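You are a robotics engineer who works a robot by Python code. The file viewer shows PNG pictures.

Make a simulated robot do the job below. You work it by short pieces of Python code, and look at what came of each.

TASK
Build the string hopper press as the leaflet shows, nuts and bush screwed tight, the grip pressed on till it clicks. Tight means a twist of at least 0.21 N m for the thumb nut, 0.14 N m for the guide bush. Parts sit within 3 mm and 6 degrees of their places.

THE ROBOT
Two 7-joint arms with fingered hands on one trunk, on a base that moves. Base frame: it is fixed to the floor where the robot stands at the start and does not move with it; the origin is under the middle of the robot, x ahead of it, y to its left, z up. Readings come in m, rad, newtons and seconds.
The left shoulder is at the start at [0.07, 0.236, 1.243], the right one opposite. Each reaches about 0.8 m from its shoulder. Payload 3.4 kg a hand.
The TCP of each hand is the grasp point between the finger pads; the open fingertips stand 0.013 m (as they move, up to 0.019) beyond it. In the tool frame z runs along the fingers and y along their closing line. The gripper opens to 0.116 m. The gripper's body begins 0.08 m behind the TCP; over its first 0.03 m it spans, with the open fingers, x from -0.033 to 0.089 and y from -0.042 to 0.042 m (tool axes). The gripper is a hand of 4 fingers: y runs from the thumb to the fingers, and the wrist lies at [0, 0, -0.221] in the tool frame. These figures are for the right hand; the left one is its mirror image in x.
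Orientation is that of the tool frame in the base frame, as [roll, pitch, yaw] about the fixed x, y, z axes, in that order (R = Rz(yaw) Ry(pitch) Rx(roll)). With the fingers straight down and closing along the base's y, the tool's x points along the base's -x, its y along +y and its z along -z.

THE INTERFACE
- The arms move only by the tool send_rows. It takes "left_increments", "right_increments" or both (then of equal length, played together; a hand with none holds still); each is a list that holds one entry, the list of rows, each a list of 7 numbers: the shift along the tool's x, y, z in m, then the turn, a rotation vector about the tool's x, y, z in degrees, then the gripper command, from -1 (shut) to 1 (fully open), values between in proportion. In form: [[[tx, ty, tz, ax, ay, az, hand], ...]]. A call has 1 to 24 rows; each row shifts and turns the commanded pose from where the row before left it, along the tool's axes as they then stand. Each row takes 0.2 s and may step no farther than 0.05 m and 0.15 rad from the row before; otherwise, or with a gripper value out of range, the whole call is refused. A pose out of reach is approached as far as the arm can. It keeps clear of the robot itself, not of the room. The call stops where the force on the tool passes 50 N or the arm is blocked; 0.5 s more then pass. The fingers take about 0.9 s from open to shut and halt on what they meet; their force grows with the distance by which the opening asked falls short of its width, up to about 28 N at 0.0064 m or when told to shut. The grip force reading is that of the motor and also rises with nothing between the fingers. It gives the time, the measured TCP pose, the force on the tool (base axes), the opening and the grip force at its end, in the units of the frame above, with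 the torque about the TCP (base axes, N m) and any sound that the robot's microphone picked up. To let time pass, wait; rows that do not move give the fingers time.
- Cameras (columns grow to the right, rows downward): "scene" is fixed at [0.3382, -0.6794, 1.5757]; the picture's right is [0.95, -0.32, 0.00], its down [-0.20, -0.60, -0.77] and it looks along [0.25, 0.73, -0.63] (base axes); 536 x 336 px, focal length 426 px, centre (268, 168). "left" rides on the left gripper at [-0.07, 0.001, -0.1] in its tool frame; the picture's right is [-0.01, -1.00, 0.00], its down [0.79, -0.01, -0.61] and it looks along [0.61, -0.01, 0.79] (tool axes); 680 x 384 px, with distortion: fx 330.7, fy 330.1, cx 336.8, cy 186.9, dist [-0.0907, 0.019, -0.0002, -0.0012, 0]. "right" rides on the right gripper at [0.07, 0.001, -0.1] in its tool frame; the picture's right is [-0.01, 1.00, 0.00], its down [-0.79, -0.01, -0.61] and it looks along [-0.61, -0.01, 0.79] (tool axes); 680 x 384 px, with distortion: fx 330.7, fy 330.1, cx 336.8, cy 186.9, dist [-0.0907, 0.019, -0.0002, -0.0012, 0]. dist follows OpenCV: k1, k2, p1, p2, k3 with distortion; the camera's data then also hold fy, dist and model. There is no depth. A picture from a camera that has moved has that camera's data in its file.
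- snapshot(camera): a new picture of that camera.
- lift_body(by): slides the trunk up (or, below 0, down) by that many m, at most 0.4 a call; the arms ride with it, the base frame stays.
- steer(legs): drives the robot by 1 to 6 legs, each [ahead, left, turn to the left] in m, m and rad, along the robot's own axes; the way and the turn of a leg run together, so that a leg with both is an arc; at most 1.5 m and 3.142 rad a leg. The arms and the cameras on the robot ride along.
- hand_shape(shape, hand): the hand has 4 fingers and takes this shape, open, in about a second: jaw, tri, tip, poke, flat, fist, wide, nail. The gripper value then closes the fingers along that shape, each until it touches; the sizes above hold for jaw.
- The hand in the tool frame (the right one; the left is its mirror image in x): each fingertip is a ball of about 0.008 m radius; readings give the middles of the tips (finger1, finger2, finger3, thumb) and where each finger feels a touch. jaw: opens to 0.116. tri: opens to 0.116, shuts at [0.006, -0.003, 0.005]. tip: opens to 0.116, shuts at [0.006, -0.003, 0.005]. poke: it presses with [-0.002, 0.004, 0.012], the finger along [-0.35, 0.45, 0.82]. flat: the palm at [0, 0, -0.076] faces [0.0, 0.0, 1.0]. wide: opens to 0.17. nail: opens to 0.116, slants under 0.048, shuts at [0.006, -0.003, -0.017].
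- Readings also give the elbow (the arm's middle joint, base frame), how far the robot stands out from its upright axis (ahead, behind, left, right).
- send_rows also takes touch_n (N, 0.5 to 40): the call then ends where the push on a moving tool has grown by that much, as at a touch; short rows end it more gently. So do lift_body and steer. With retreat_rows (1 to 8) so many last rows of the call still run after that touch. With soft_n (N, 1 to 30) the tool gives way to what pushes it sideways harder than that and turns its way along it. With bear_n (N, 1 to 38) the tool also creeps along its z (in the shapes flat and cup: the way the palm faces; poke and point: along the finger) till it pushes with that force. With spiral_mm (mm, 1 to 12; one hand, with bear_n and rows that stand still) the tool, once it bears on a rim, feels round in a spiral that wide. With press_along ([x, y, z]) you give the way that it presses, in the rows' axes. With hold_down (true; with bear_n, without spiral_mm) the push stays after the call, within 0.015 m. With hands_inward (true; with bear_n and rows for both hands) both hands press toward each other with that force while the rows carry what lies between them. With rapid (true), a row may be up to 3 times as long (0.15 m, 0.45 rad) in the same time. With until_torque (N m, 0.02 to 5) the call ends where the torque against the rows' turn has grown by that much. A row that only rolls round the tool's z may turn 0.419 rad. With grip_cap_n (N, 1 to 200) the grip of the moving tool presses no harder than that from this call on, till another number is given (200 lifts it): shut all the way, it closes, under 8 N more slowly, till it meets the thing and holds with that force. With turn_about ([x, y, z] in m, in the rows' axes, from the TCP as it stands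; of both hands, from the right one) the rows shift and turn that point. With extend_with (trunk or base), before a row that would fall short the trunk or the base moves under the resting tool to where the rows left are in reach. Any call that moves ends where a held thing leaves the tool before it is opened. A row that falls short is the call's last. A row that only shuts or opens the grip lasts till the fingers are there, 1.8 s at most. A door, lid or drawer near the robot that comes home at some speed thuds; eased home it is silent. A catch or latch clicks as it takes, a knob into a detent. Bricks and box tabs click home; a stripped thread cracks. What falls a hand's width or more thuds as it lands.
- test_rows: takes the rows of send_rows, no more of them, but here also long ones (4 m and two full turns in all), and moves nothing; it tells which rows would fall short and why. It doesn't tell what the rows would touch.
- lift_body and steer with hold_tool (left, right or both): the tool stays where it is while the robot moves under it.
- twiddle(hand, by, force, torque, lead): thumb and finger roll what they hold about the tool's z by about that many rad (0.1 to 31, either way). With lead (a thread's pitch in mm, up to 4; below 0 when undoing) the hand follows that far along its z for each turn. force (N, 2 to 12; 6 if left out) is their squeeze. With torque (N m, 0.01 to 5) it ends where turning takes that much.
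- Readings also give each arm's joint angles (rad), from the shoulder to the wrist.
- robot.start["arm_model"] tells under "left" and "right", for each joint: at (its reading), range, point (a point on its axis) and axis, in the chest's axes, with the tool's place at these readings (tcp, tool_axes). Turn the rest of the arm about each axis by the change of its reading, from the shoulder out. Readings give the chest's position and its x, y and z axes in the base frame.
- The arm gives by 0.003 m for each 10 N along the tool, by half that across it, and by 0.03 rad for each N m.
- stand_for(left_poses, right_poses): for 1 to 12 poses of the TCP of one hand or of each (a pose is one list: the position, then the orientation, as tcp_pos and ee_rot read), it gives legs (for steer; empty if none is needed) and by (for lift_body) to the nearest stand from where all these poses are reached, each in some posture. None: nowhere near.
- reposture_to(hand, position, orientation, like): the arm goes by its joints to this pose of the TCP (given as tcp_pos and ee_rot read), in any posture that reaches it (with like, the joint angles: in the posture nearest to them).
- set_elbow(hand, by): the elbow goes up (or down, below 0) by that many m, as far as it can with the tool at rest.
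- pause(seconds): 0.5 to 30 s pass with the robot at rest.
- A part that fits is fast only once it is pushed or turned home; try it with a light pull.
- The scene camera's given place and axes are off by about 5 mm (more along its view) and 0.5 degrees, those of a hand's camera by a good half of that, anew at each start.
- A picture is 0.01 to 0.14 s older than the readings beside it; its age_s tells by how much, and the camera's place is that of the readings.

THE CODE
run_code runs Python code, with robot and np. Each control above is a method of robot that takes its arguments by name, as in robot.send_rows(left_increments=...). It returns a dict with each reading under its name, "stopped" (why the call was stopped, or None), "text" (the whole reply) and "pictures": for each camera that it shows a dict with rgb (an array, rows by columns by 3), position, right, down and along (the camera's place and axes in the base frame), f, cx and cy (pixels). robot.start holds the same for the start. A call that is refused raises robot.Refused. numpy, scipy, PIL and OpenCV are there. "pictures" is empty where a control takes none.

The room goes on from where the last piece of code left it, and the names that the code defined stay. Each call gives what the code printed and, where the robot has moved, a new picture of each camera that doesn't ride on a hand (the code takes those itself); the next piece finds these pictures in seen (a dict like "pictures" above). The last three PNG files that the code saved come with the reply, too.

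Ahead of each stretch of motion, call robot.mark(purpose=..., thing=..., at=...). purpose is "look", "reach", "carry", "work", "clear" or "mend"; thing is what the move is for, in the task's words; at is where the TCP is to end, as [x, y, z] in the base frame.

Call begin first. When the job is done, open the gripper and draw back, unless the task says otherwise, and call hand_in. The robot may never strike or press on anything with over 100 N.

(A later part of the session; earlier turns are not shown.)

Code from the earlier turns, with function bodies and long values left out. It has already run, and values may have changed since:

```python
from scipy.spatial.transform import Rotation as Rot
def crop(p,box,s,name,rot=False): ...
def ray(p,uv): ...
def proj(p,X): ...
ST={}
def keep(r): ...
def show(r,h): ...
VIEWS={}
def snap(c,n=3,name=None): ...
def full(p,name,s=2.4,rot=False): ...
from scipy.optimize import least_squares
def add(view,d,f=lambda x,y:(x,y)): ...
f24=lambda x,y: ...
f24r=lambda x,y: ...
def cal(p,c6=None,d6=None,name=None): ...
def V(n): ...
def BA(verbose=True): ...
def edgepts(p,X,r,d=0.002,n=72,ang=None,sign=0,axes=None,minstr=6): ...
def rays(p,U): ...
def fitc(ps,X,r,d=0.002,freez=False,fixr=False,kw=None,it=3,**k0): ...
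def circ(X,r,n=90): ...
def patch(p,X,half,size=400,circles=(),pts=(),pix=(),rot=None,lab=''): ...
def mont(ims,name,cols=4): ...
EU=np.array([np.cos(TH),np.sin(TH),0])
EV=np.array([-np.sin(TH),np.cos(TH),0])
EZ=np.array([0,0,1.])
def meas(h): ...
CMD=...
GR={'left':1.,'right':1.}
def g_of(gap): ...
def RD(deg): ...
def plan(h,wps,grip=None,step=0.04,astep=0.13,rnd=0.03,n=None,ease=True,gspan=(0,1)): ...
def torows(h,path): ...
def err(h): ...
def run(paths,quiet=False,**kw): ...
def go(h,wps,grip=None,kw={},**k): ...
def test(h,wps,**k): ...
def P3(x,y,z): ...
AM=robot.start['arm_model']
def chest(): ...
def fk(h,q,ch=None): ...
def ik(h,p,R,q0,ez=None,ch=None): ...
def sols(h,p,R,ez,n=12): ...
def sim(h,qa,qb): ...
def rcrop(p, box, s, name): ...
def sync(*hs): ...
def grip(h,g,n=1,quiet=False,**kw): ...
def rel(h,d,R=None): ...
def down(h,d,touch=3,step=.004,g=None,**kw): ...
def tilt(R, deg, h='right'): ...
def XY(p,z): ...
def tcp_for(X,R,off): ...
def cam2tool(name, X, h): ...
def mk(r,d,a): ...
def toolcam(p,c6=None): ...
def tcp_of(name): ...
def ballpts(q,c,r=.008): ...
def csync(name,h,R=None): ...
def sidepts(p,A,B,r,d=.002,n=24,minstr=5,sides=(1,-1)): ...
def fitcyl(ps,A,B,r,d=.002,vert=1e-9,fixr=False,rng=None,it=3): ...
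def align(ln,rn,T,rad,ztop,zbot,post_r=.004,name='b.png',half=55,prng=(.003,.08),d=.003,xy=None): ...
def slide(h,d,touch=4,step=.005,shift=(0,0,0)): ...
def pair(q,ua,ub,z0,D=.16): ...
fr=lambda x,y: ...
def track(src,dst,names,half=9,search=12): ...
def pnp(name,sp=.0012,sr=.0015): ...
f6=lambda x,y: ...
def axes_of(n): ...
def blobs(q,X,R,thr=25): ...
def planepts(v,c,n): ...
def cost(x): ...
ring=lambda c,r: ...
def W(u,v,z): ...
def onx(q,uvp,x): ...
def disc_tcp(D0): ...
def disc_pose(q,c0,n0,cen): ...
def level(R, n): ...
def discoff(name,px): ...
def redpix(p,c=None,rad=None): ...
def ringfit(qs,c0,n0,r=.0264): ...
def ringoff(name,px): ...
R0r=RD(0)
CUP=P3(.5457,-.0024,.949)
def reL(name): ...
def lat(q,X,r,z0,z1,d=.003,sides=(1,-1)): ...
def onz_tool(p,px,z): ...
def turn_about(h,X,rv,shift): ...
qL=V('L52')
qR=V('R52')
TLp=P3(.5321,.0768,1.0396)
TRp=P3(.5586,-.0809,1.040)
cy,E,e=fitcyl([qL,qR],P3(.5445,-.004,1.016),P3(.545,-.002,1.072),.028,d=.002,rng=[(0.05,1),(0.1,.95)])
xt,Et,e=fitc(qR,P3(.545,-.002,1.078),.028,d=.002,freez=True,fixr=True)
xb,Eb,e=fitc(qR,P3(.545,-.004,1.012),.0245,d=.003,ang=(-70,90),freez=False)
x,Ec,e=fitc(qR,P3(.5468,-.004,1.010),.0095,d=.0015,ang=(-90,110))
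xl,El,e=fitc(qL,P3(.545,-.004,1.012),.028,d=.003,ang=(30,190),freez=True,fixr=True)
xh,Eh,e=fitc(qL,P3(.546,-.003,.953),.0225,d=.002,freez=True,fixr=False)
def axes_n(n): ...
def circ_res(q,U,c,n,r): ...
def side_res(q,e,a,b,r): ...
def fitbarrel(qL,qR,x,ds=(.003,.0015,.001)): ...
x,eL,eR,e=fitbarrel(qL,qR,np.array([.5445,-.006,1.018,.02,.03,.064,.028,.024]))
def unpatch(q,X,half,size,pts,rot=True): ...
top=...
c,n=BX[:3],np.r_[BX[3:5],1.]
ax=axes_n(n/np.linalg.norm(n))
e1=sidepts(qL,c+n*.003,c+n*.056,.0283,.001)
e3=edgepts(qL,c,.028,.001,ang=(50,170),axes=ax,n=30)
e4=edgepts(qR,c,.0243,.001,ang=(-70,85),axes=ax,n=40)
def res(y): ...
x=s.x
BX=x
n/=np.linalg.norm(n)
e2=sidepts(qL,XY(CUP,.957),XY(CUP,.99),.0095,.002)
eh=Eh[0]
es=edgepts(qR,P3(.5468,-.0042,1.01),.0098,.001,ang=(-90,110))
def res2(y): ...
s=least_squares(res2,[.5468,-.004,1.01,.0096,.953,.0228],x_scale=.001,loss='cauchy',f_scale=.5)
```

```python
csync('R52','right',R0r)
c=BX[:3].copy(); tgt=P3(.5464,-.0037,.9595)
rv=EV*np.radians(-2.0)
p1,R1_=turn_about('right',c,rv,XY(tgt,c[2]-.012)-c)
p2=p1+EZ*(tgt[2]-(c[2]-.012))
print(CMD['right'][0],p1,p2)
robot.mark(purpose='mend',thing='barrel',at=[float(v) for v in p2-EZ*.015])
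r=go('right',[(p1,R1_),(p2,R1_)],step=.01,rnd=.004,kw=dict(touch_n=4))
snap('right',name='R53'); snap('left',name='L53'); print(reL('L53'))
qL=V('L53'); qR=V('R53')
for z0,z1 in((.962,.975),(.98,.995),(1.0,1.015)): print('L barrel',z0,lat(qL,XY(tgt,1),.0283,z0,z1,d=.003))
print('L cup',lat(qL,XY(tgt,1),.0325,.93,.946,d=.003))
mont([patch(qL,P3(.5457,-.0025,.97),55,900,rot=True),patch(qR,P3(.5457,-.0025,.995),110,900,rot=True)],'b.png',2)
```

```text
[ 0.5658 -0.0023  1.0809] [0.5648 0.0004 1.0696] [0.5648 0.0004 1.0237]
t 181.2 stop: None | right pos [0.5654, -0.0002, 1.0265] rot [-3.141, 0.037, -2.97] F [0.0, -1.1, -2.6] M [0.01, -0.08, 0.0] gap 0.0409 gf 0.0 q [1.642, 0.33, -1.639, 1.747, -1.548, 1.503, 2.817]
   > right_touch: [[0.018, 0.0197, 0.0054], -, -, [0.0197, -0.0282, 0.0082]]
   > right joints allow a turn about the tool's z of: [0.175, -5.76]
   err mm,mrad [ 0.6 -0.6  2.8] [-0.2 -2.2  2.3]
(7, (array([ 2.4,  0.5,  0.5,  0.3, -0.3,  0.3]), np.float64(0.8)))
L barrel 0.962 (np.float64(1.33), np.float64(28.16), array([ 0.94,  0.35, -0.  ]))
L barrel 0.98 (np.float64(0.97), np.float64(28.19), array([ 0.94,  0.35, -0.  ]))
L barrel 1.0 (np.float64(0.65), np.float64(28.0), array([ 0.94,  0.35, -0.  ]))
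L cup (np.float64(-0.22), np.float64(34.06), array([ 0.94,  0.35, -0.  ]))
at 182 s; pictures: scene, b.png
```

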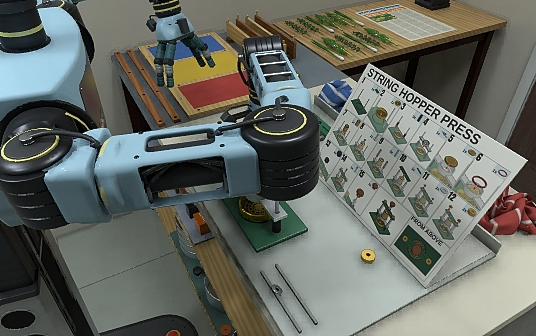

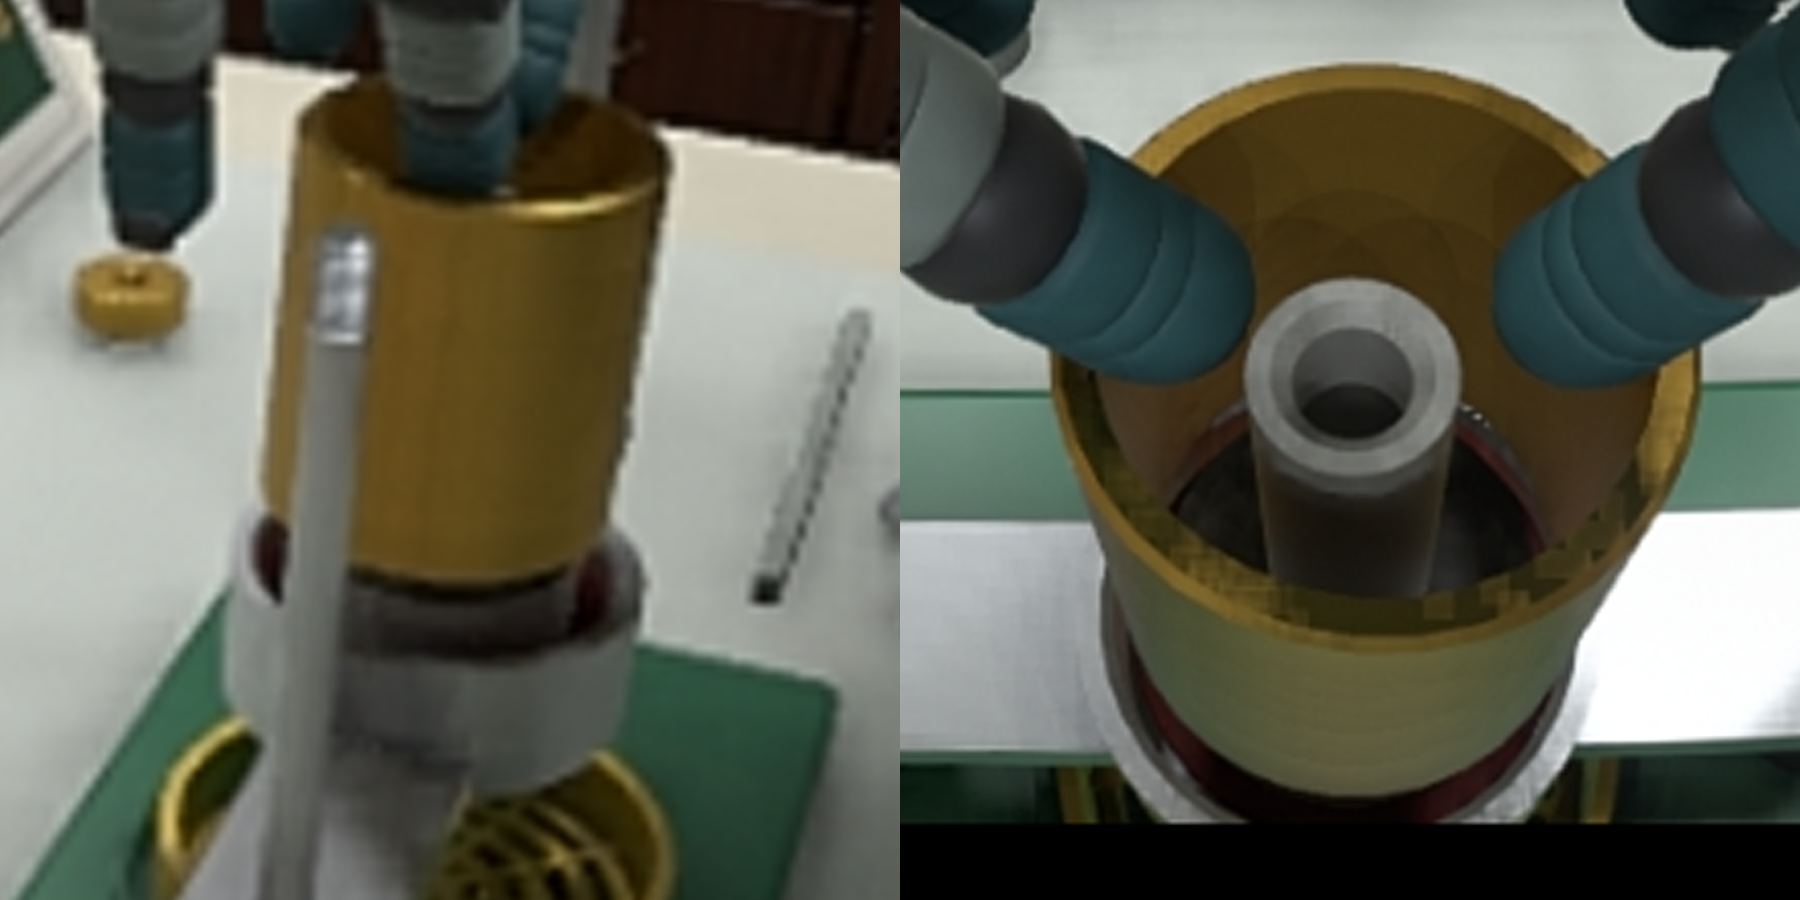

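```python
xs,Es,e=fitc(qR,P3(.5467,-.0042,1.0107),.0099,d=.0015); print('stem',xs,e)
xb,Eb,e=fitc(qR,P3(.5475,-.0035,.9615),.028,d=.002,ang=(135,245),fixr=True); print('barrel bottom outer',xb,e)
xi,Ei,e=fitc(qR,P3(.5475,-.0035,.9615),.0243,d=.002,ang=(-60,80),fixr=True); print('barrel bottom inner',xi,e)
xc,Ec,e=fitc(qR,P3(.5457,-.0025,.949),.034,d=.002,ang=(100,280)); print('cup',xc,e)
mont([patch(qR,P3(.5457,-.0025,.975),85,1000,rot=True,pix=np.vstack([Es[0],Eb[0],Ei[0],Ec[0]]))],'b.png',1)
```

```text
stem [ 0.5469 -0.0037  1.0107  0.0089] 0.4291309831859228
barrel bottom outer [ 0.5471 -0.0028  0.9615  0.028 ] 0.07874514290477395
barrel bottom inner [ 0.5461 -0.0034  0.9615  0.0243] 0.9668549462458448
cup [ 0.5451 -0.0016  0.949   0.0339] 0.2297721801088105
at 182 s; pictures: b.png
```

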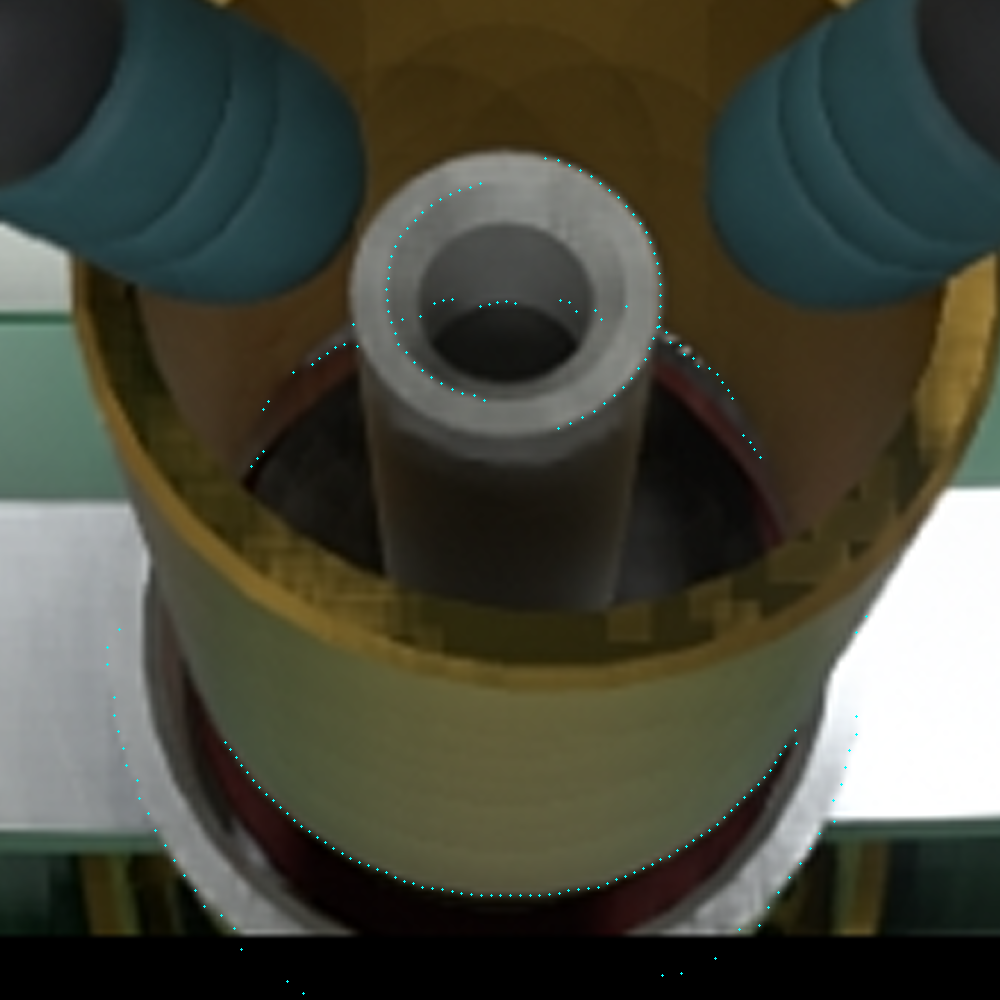

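```python
p,R=CMD['right']; p=p+P3(-.0012,.0003,0)
path=[(p,R,GR['right'])]+[(p-EZ*.003*(i+1),R,GR['right']) for i in range(6)]
r=run({'right':path},touch_n=4)
print(r['right_fingertips'])
snap('right',name='R54'); snap('left',name='L54'); print(reL('L54'))
qL=V('L54'); qR=V('R54')
mont([patch(qL,P3(.5457,-.0025,.97),55,900,rot=True,circles=[(.5462,-.003,1.0045,.0283)]),patch(qR,P3(.5457,-.0025,.995),120,900,rot=True)],'b.png',2)
```

```text
t 186.2 stop: stopped in row 7 (right hand): the force on the tool changed by as much as was asked; the commanded pose now lies on the row's line, as far along as the tool got | right pos [0.5639, 0.0011, 1.0097] rot [3.137, 0.037, -2.972] F [0.9, -0.2, -0.6] M [0.0, -0.03, 0.02] gap 0.0666 gf 0.0 q [1.614, 0.335, -1.66, 1.754, -1.58, 1.471, 2.822]
   > right_touch: [-, -, -, [0.0174, -0.0362, -0.0008]]
   > right joints allow a turn about the tool's z of: [0.175, -5.76]
   > stopped in row 7 (right hand): the force on the tool changed by as much as was asked; the commanded pose now lies on the row's line, as far along as the tool got
   err mm,mrad [0.3 0.4 4. ] [ 4.9 -1.3  0.5]
[[0.0191, 0.0471, 0.0038], [-0.0187, 0.0377, 0.0053], [-0.019, -0.0375, 0.0055], [0.0184, -0.0425, 0.0038]]
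(7, (array([-0. ,  0.3,  0.3,  0.6, -0. , -0.3]), np.float64(0.8400000000000001)))
at 186 s; pictures: scene, b.png
```

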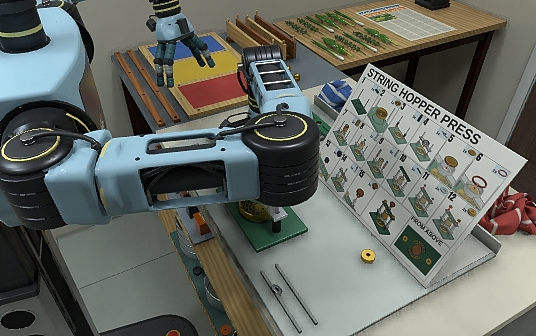

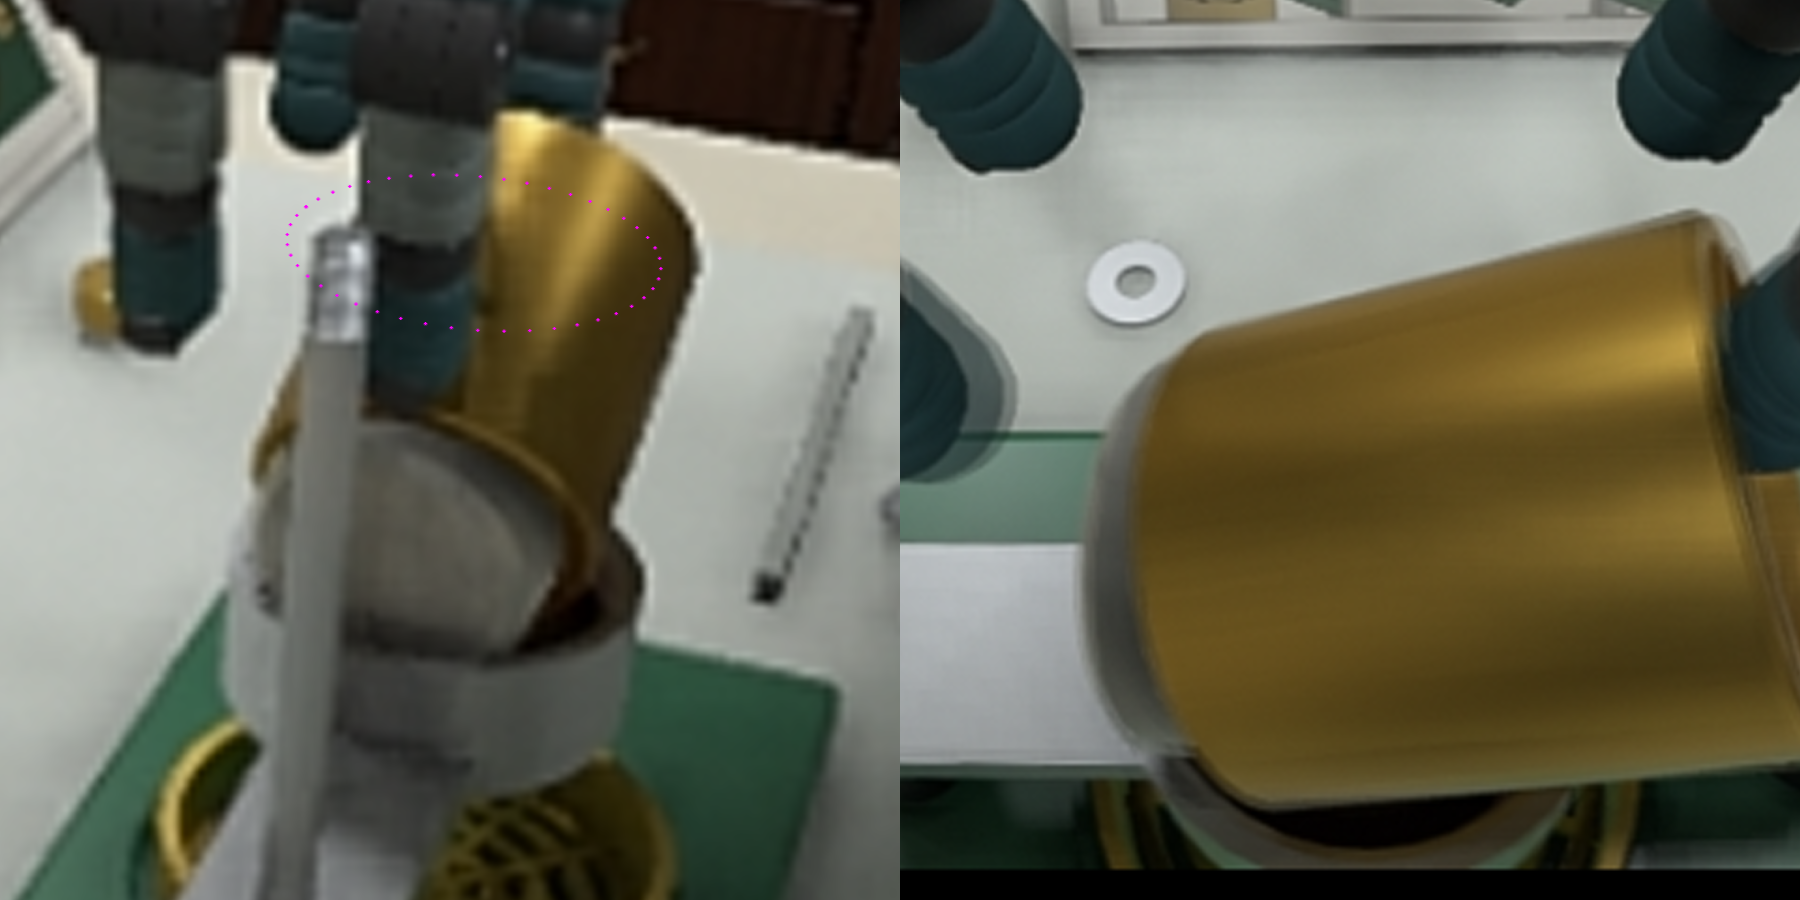

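```python
snap('right',name='R55'); snap('left',name='L55'); pS=snap('scene',name='S55'); print(reL('L55'))
r=robot.snapshot(camera='right'); keep(r); print(r['text'][:1800])
full(VIEWS['R55'],'a.png',rot=True); full(VIEWS['L55'],'b.png',rot=True); crop(pS,(200,130,340,260),8,'c.png')
```

```text
(7, (array([-0. ,  0.3,  0.3,  0.6, -0. , -0.3]), np.float64(0.8400000000000001)))
taken
at 186 s; pictures: a.png, b.png, c.png
```

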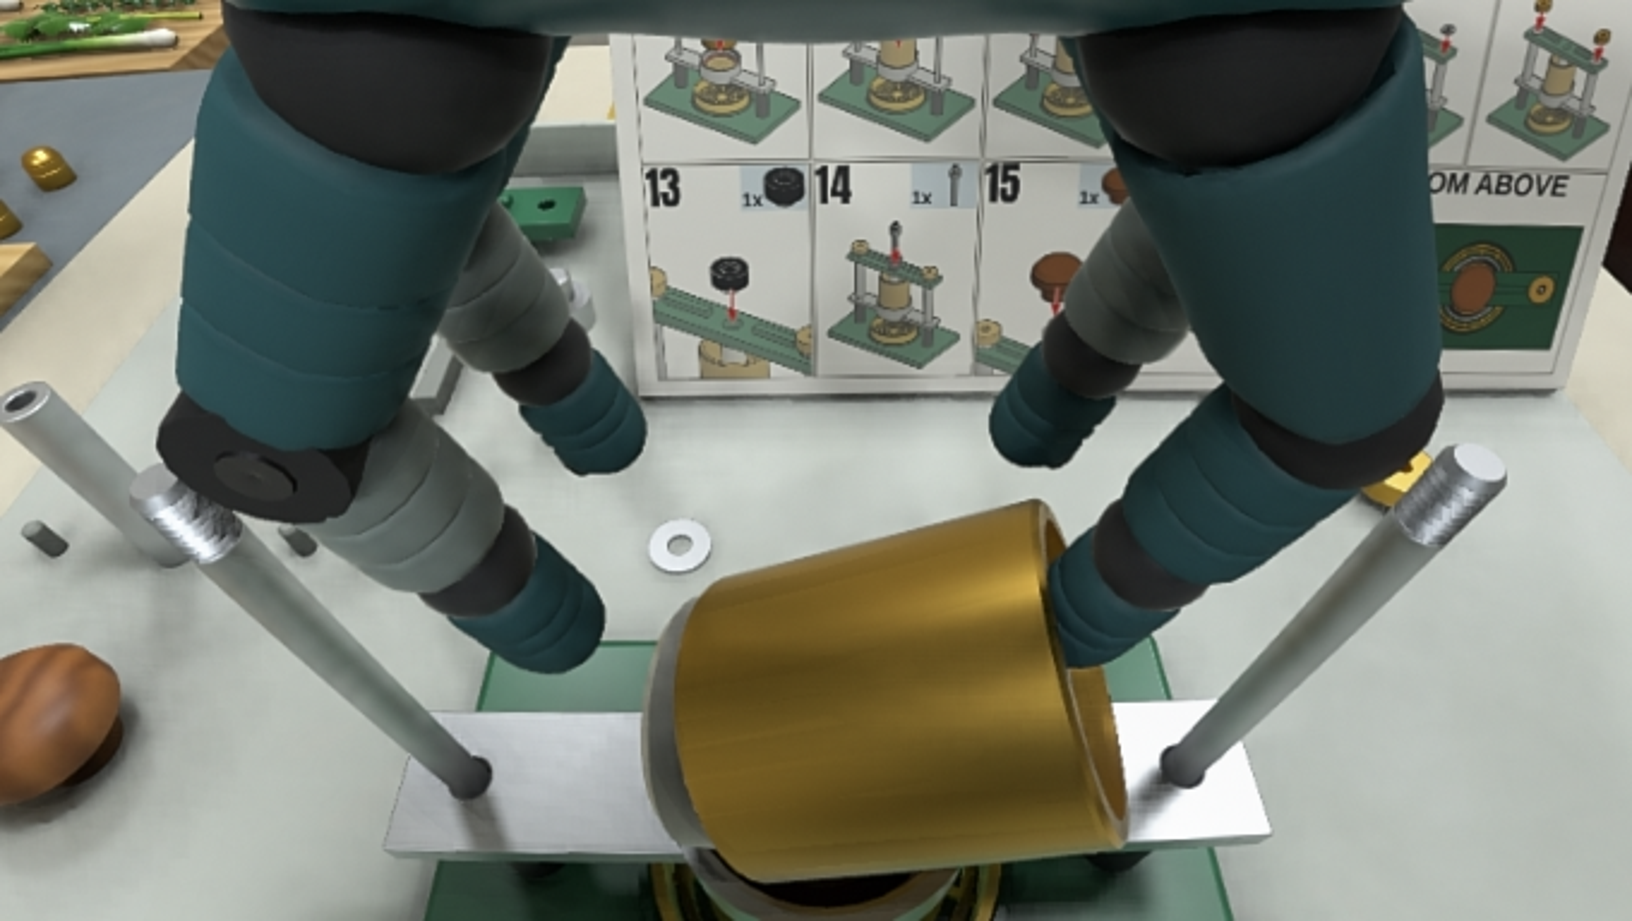

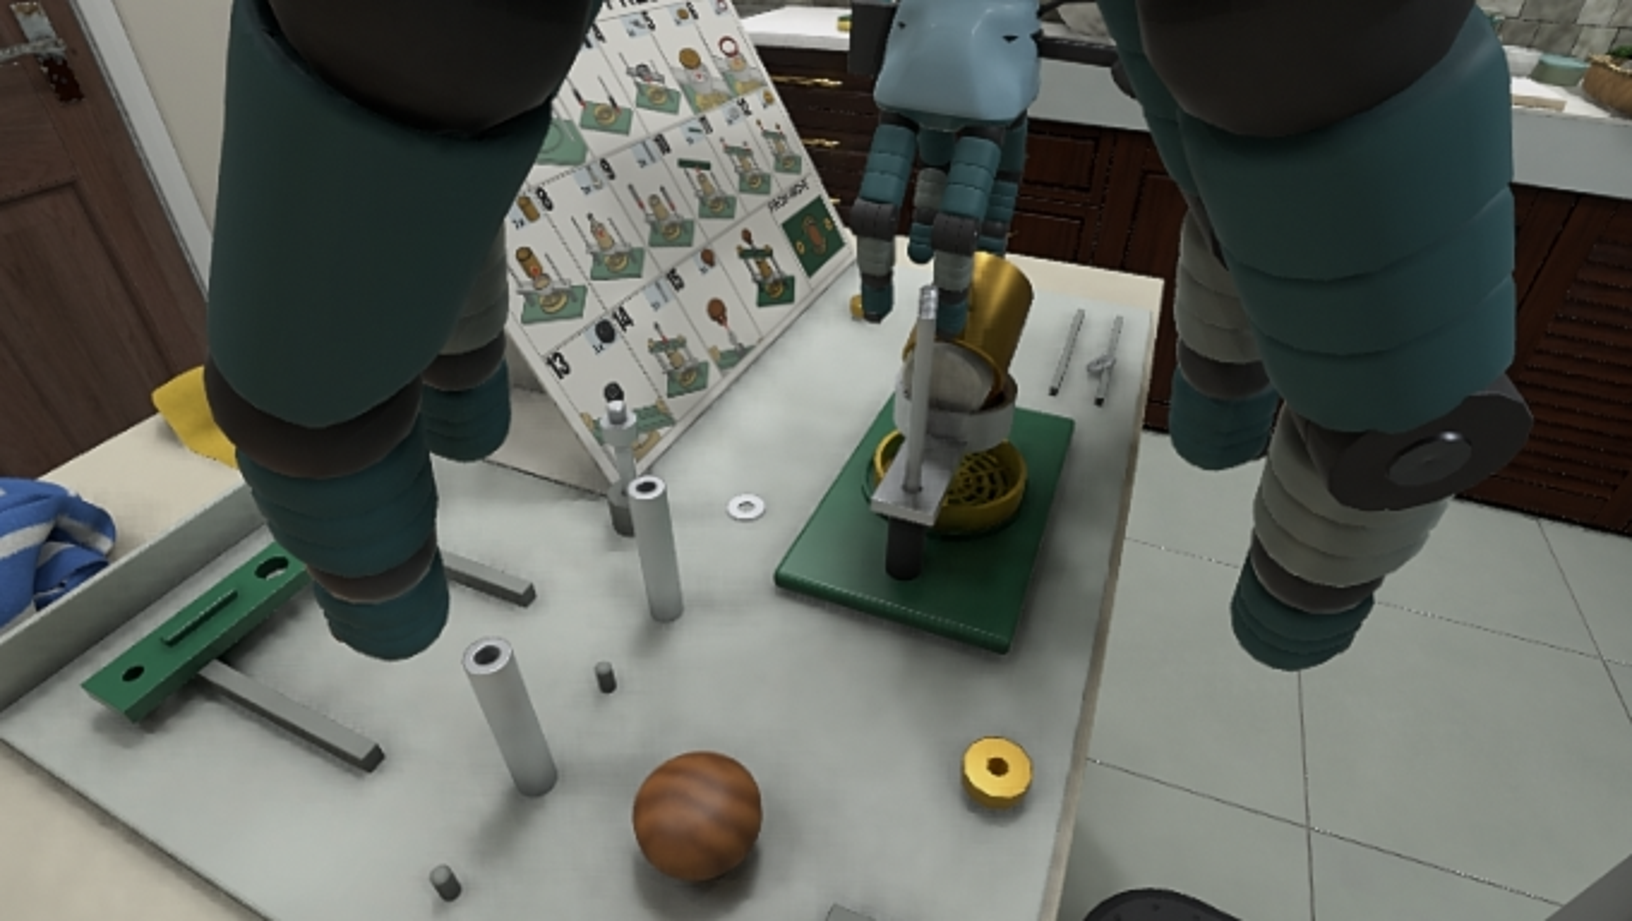

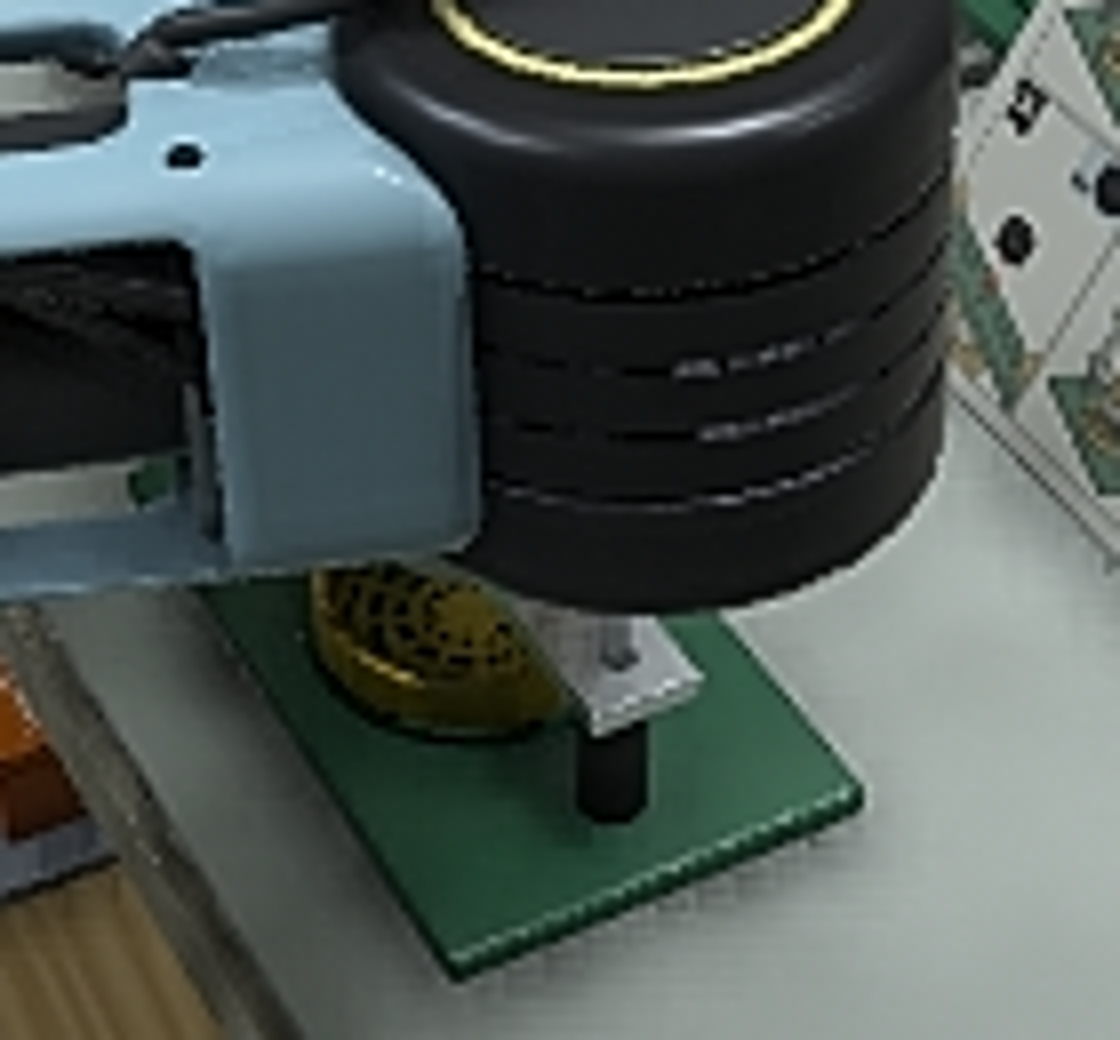

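```python
qL=V('L55'); qR=V('R55')
print('R posts',lat(qR,TLp,.004,.95,1.02),lat(qR,TRp,.004,.95,1.02))
mont([patch(qL,P3(.5457,-.0025,.97),45,900,rot=True),patch(qR,P3(.5457,-.02,.975),130,900,rot=True)],'b.png',2)
p,R=meas('right'); print(p,[ (p+R@np.array(t)).round(4) for t in ST['right_fingertips']]); print(ST['right_touch'])
```

```text
R posts (np.float64(-0.56), np.float64(3.93), array([-0.9 ,  0.43,  0.  ])) (np.float64(-0.24), np.float64(3.88), array([ 0.7 ,  0.72, -0.  ]))
[0.5639 0.0011 1.0097] [array([0.5373, 0.0443, 1.0054]), array([0.5761, 0.0415, 1.0053]), array([ 0.5891, -0.0326,  1.0047]), array([ 0.5531, -0.0439,  1.005 ])]
[None, None, None, [0.0174, -0.0362, -0.0008]]
at 186 s; pictures: b.png
```

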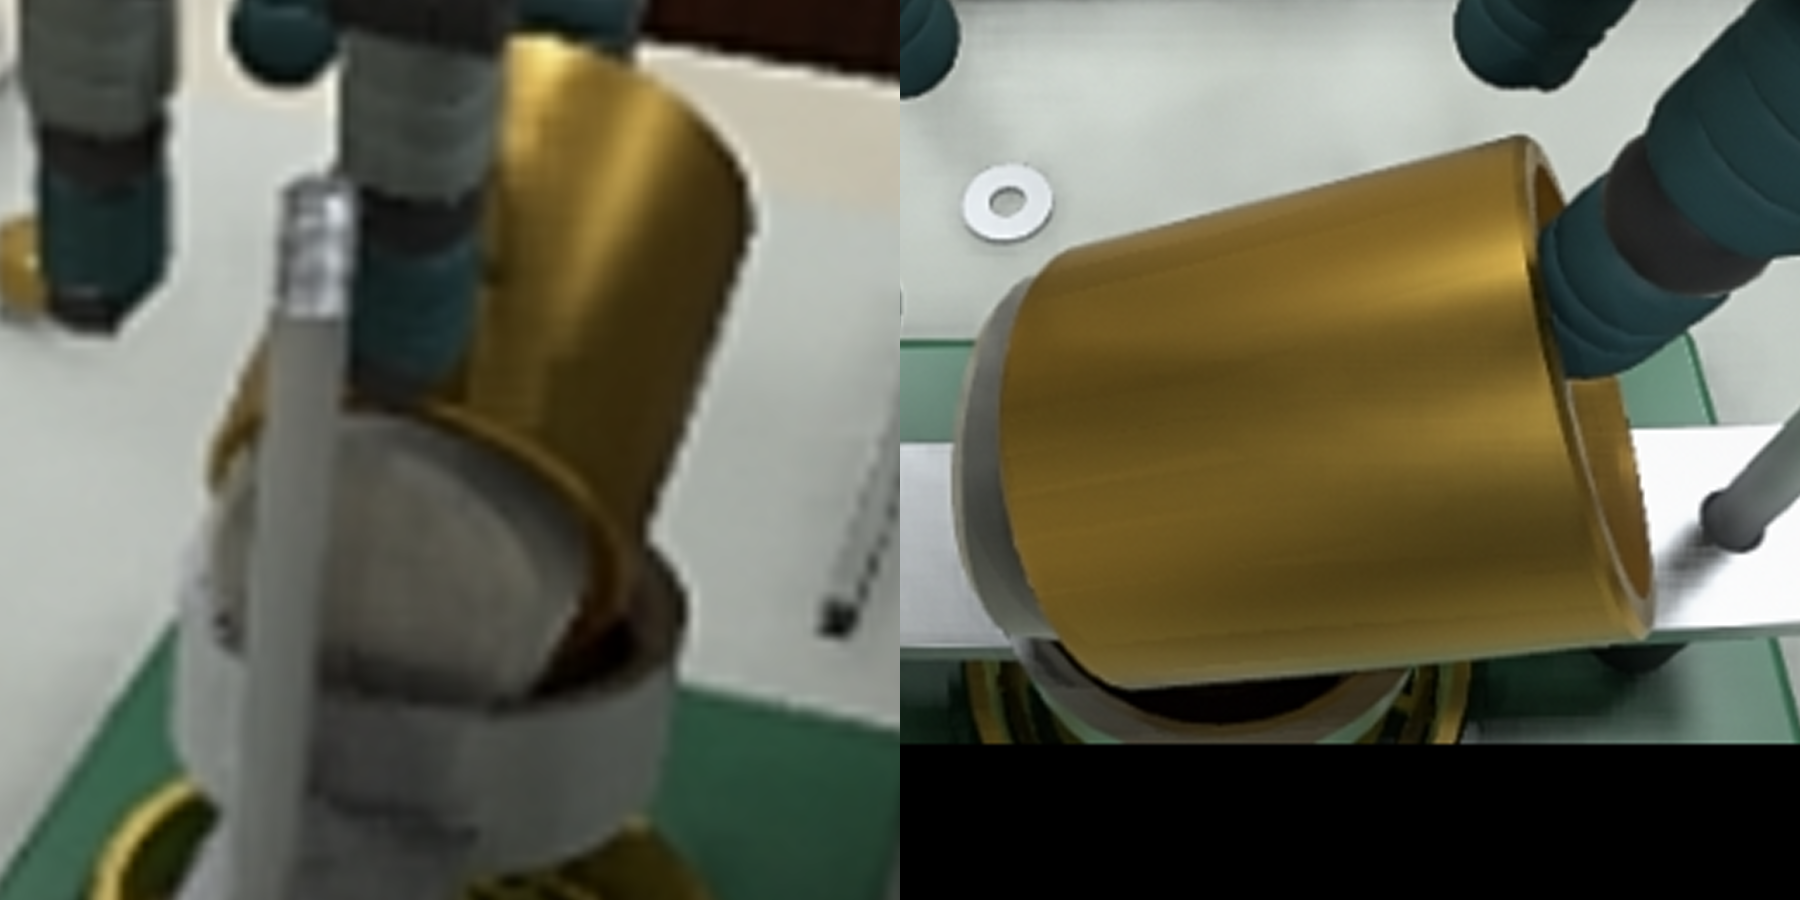

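```python
uR=lambda pts: unpatch(qR,P3(.5457,-.02,.975),130,900,np.array(pts)-[900,0])
uL=lambda pts: unpatch(qL,P3(.5457,-.0025,.97),45,900,np.array(pts))
Rb=uR([(1040,273),(1010,350),(1001,420),(1012,530),(1050,628),(1100,680)])
Rt=uR([(1521,135),(1550,170),(1645,520),(1653,590),(1640,638)])
Rs1=uR([(1100,238),(1300,190),(1480,144)]); Rs2=uR([(1200,686),(1400,669),(1600,644)])
Lb=uL([(210,480),(420,400),(500,425),(580,485),(630,570)])
Lt=uL([(540,35),(630,62),(710,130),(752,205)])
Ls1=uL([(735,290),(700,385),(660,500)]); Ls2=uL([(245,385),(222,435)])
def sd(q,U,a,b,r):
    D=rays(q,U); N=np.cross(b-a,D); N/=np.linalg.norm(N,axis=1)[:,None]
    return (np.abs(N@(q['position']-a))-r)/(np.linalg.norm(a-q['position'])/q['f'])
def nrm(a,b): n=np.array([a,b,1.]); return n/np.linalg.norm(n)
def res(y):
    c=y[:3]; n=nrm(*y[3:5]); t=c+n*y[5]; ro=.0283
    return np.concatenate([circ_res(qR,Rb,c,n,ro-.0003),circ_res(qR,Rt,t,n,ro-.0005),sd(qR,Rs1,c,t,ro),sd(qR,Rs2,c,t,ro),circ_res(qL,Lb,c,n,ro-.0005),circ_res(qL,Lt,t,n,ro-.0003),sd(qL,Ls1,c,t,ro),sd(qL,Ls2,c,t,ro)])
s=least_squares(res,[.545,0.003,.962,0,-1.1,.06],x_scale=[.001]*3+[.02,.02,.001]); y=s.x; print(y,s.fun.round(1))
c=y[:3]; n=nrm(*y[3:5]); t=c+n*y[5]; print('tilt',np.degrees(np.arccos(n[2])),'n uv',n@EU,n@EV)
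cu=lambda X:np.r_[(X-CUP)@EU,(X-CUP)@EV,X[2]].round(4)
dn=np.cross(n,np.cross(n,EZ)); dn/=np.linalg.norm(dn)
for nm,X in (('bottom c',c),('top c',t),('bottom low',c+dn*.0283),('bottom high',c-dn*.0283),('top low',t+dn*.0283),('top high',t-dn*.0283),('top high inner',t-dn*.0243)): print(nm,cu(X))
p,R=meas('right')
for tt in ST['right_fingertips']: print('tip',cu(p+R@np.array(tt)))
print('touch',cu(p+R@np.array([0.0174,-0.0362,-0.0008])))
TB=(c,n,y[5])
# piston head bottom circle
Rh=uR([(1010,290),(965,365),(951,460),(962,560),(1000,628)]); Lh=uL([(400,455),(480,500),(535,590),(530,670),(215,560)])
def res(y):
    nn=nrm(*y[3:5]); return np.concatenate([circ_res(qR,Rh,y[:3],nn,.0222),circ_res(qL,Lh,y[:3],nn,.0205),(y[3:5]-s0)*5])
s0=y[3:5].copy(); s=least_squares(res,np.r_[c-n*.008,s0],x_scale=[.001]*3+[.02,.02]); print(s.x,s.fun.round(1),cu(s.x[:3]),'tilt',np.degrees(np.arccos(nrm(*s.x[3:5])[2])), 'out',(c-s.x[:3])@n)
```

```text
[ 0.5448  0.0086  0.9642  0.2567 -1.9947  0.0605] [-0.3  0.9  0.5 -0.1 -0.6 -0.6 -0.7 -0.5 -0.1 -0.3 -0.6  1.2  0.2 -0.1  0.3  0.4 -0.5  0.4 -0.3  0.1 -0.2  0.3 -0.4 -0.4 -1.2 -0.4 -0.  -0.2 -0.1 -0.6 -0.5]
tilt 63.56269053280531 n uv -0.03696367338778823 -0.8946587669327655
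bottom c [0.001  0.011  0.9642]
top c [-0.0013 -0.0431  0.9911]
bottom low [ 0.0004 -0.0016  0.9389]
bottom high [0.0015 0.0236 0.9895]
top low [-0.0018 -0.0557  0.9658]
top high [-0.0007 -0.0305  1.0165]
top high inner [-0.0008 -0.0323  1.0129]
tip [-0.0004  0.0475  1.0054]
tip [0.0374 0.0381 1.0053]
tip [ 0.0377 -0.0371  1.0047]
tip [ 0.0003 -0.0421  1.005 ]
touch [ 0.0011 -0.0358  1.0097]
[ 0.5433  0.0195  0.9633  0.1684 -2.522 ] [-1.6  1.1  1.1 -0.4 -1.7  1.3  0.8 -0.6  1.3  3.1 -0.4 -2.6] [0.0013 0.022  0.9633] tilt 68.4144130575273 out 0.010247883969888568
at 186 s; pictures: none, as the robot has not moved
```

```python
r=robot.pause(seconds=0.5); show(r,'right'); print(r['right_fingertips'])
p,R=meas('right')
for tt in r['right_fingertips']: print('tip',cu(p+R@np.array(tt)))
def onx_tool(pv,px,x):
    o,d=ray(toolcam(pv),px); return o+d*(x-o[0])/d[0]
for nm,px in (('thumb knuckle out',(1443,410)),('thumb knuckle low',(1350,490)),('thumb mid',(1250,560)),('f1 knuckle out',(158,440)),('f1 knuckle low',(290,520)),('base in R',(1082,30)),('base in L',(552,30))):
    X=onx_tool(VIEWS['R55'],f24r(*px),.019); print(nm,X.round(4),cu(p+R@X))
c,n,Lb=TB
def Rlean(th): return Rot.from_rotvec(EU*np.radians(th)).as_matrix()@RD(90)
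print(Rlean(63.6)[:,2],-n)
Rg_=Rlean(63.6); pg=c+n*(Lb-.012)-Rg_@np.array([0,0,.005])
q0=np.array(r['right_joint angles'])
for th,P_ in ((0,XY(CUP,1.08)),(30,W(0,-.06,1.07)),(63.6,pg+n*.06),(63.6,pg),(45,W(0,-.032,1.0)),(30,W(0,-.028,1.004)),(0,XY(CUP,.998))):
    q,e,el=ik('right',P_,Rlean(th),q0); print(th,q.round(2),e,el.round(3)); q0=q
print(np.array(AM['right']['range']).T)
test('right',[(p+EZ*.07,R),(W(0,-.06,1.09),Rot.from_rotvec(EU*np.radians(25)).as_matrix()@RD(50)),(pg+n*.07,Rg_),(pg,Rg_),(W(0,-.032,1.0),Rlean(45)),(W(0,-.028,1.004),Rlean(30)),(XY(CUP,.998),Rlean(0))])
```

```text
t 187.0 stop: None | right pos [0.5636, -0.0004, 1.0105] rot [-3.141, 0.032, -2.969] F [-0.3, -1.0, -0.5] M [0.04, 0.0, 0.02] gap 0.0587 gf 0.0 q [1.616, 0.33, -1.66, 1.749, -1.574, 1.48, 2.82]
   > right_touch: [-, -, -, [0.0179, -0.031, -0.0018]]
[[0.0191, 0.038, 0.0046], [-0.0187, 0.0377, 0.0053], [-0.019, -0.0375, 0.0055], [0.019, -0.0374, 0.0048]]
tip [-0.0011  0.0369  1.0053]
tip [0.0367 0.0367 1.0058]
tip [ 0.0373 -0.0385  1.0056]
tip [-0.0007 -0.0385  1.0051]
thumb knuckle out [ 0.019  -0.0659 -0.0429] [-0.0022 -0.067   1.0528]
thumb knuckle low [ 0.019  -0.0631 -0.0283] [-0.0017 -0.0642  1.0383]
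thumb mid [ 0.019  -0.0574 -0.0123] [-0.0012 -0.0585  1.0222]
f1 knuckle out [ 0.019   0.0735 -0.0406] [-0.0025  0.0724  1.0504]
f1 knuckle low [ 0.019   0.0666 -0.0249] [-0.002   0.0655  1.0347]
base in R [ 0.019  -0.0163 -0.0809] [-0.0035 -0.0174  1.0907]
base in L [ 0.019   0.0184 -0.0812] [-0.0037  0.0173  1.091 ]
[-0.1509  0.8829 -0.4446] [-0.1143  0.8881 -0.4452]
0 [ 1.67  0.34 -1.51  1.77 -1.46  1.65  1.27] 0.0 [ 0.477 -0.298  1.275]
30 [ 1.42  0.86 -1.35  1.96 -1.3   1.29  0.9 ] 0.0 [ 0.411 -0.422  1.223]
63.6 [ 0.91  1.06 -1.17  1.79 -0.81  1.05  0.13] 0.0 [ 0.343 -0.459  1.159]
63.6 [ 0.9   0.93 -1.24  1.79 -0.91  0.93  0.19] 0.0 [ 0.363 -0.437  1.138]
45 [ 1.14  0.88 -1.35  1.91 -1.27  1.    0.65] 0.0 [ 0.392 -0.427  1.17 ]
30 [ 1.3   0.77 -1.42  1.94 -1.46  1.17  0.93] 0.0 [ 0.422 -0.403  1.193]
0 [ 1.52  0.35 -1.6   1.78 -1.62  1.53  1.27] 0.0 [ 0.478 -0.299  1.233]
[[-1.1519 -0.4014 -2.5656  0.0349 -2.8623 -2.0071 -3.002 ]
 [ 2.9671  2.5656  2.5656  2.5133  2.8623  2.0071  3.002 ]]
every row is in reach
right fingertips at the last pose, as now bent (base frame): [[0.511, -0.028, 0.995], [0.504, 0.009, 0.993], [0.579, 0.022, 0.993], [0.585, -0.016, 0.994]]
at 187 s; pictures: scene
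```

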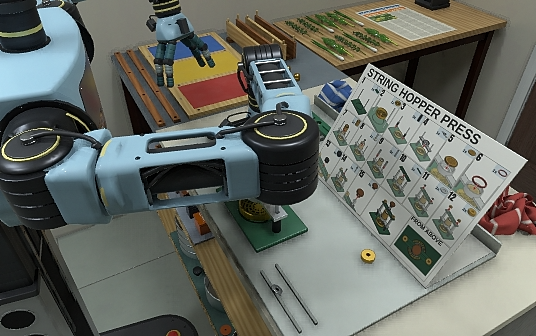

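```python
p0,R=meas('right'); R=CMD['right'][1]
def thumb_row(tv,tz,f1=0.034):
    half=(f1-tv)/2; cen=(f1+tv)/2
    return (p0+EV*(cen-(-0.0008))+EZ*(tz-1.0051)+EU*.0005,R,g_of(2*half-.0154))
CMD['right']=(p0,R)
rows=[thumb_row(tv,tz,f1) for tv,tz,f1 in zip(np.linspace(-.0385,-.021,6)[1:],np.linspace(1.0051,1.010,6)[1:],np.linspace(.0369,.034,6)[1:])]
print([(cu(a).tolist(),round((g+1)*.058,4)) for a,_,g in rows])
robot.mark(purpose='mend',thing='barrel',at=[float(v) for v in rows[-1][0]])
r=run({'right':rows+[rows[-1]]})
p,Rm=meas('right')
for tt in r['right_fingertips']: print('tip',cu(p+Rm@np.array(tt)))
snap('right',name='R56'); snap('left',name='L56'); print(reL('L56'))
qL=V('L56'); qR=V('R56')
mont([patch(qL,P3(.5457,-.0025,.97),45,900,rot=True),patch(qR,P3(.5457,-.01,.985),140,900,rot=True)],'b.png',2)
```

```text
[([0.0185, 0.0004, 1.0115], 0.0559), ([0.0185, 0.0019, 1.0125], 0.0518), ([0.0185, 0.0033, 1.0134], 0.0478), ([0.0185, 0.0048, 1.0144], 0.0437), ([0.0185, 0.0063, 1.0154], 0.0396)]
t 188.8 stop: None | right pos [0.5626, 0.0075, 1.0142] rot [-3.139, 0.032, -2.974] F [0.2, -0.6, -0.5] M [-0.02, 0.02, 0.01] gap 0.0382 gf 0.1 q [1.621, 0.305, -1.653, 1.73, -1.566, 1.487, 2.827]
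   > right_touch: [-, -, -, [0.0171, -0.0224, -0.0006]]
   > right joints allow a turn about the tool's z of: [0.175, -5.76]
   err mm,mrad [-0.3  0.6 -1.2] [-7.9  3.7 -2.2]
tip [-0.0005  0.034   1.0081]
tip [0.0378 0.0332 1.0093]
tip [ 0.0372 -0.0192  1.0108]
tip [ 0.0001 -0.0215  1.0086]
(7, (array([-0. ,  0.3,  0.3,  0.6,  0. , -0.4]), np.float64(0.8400000000000001)))
at 189 s; pictures: scene, b.png
```

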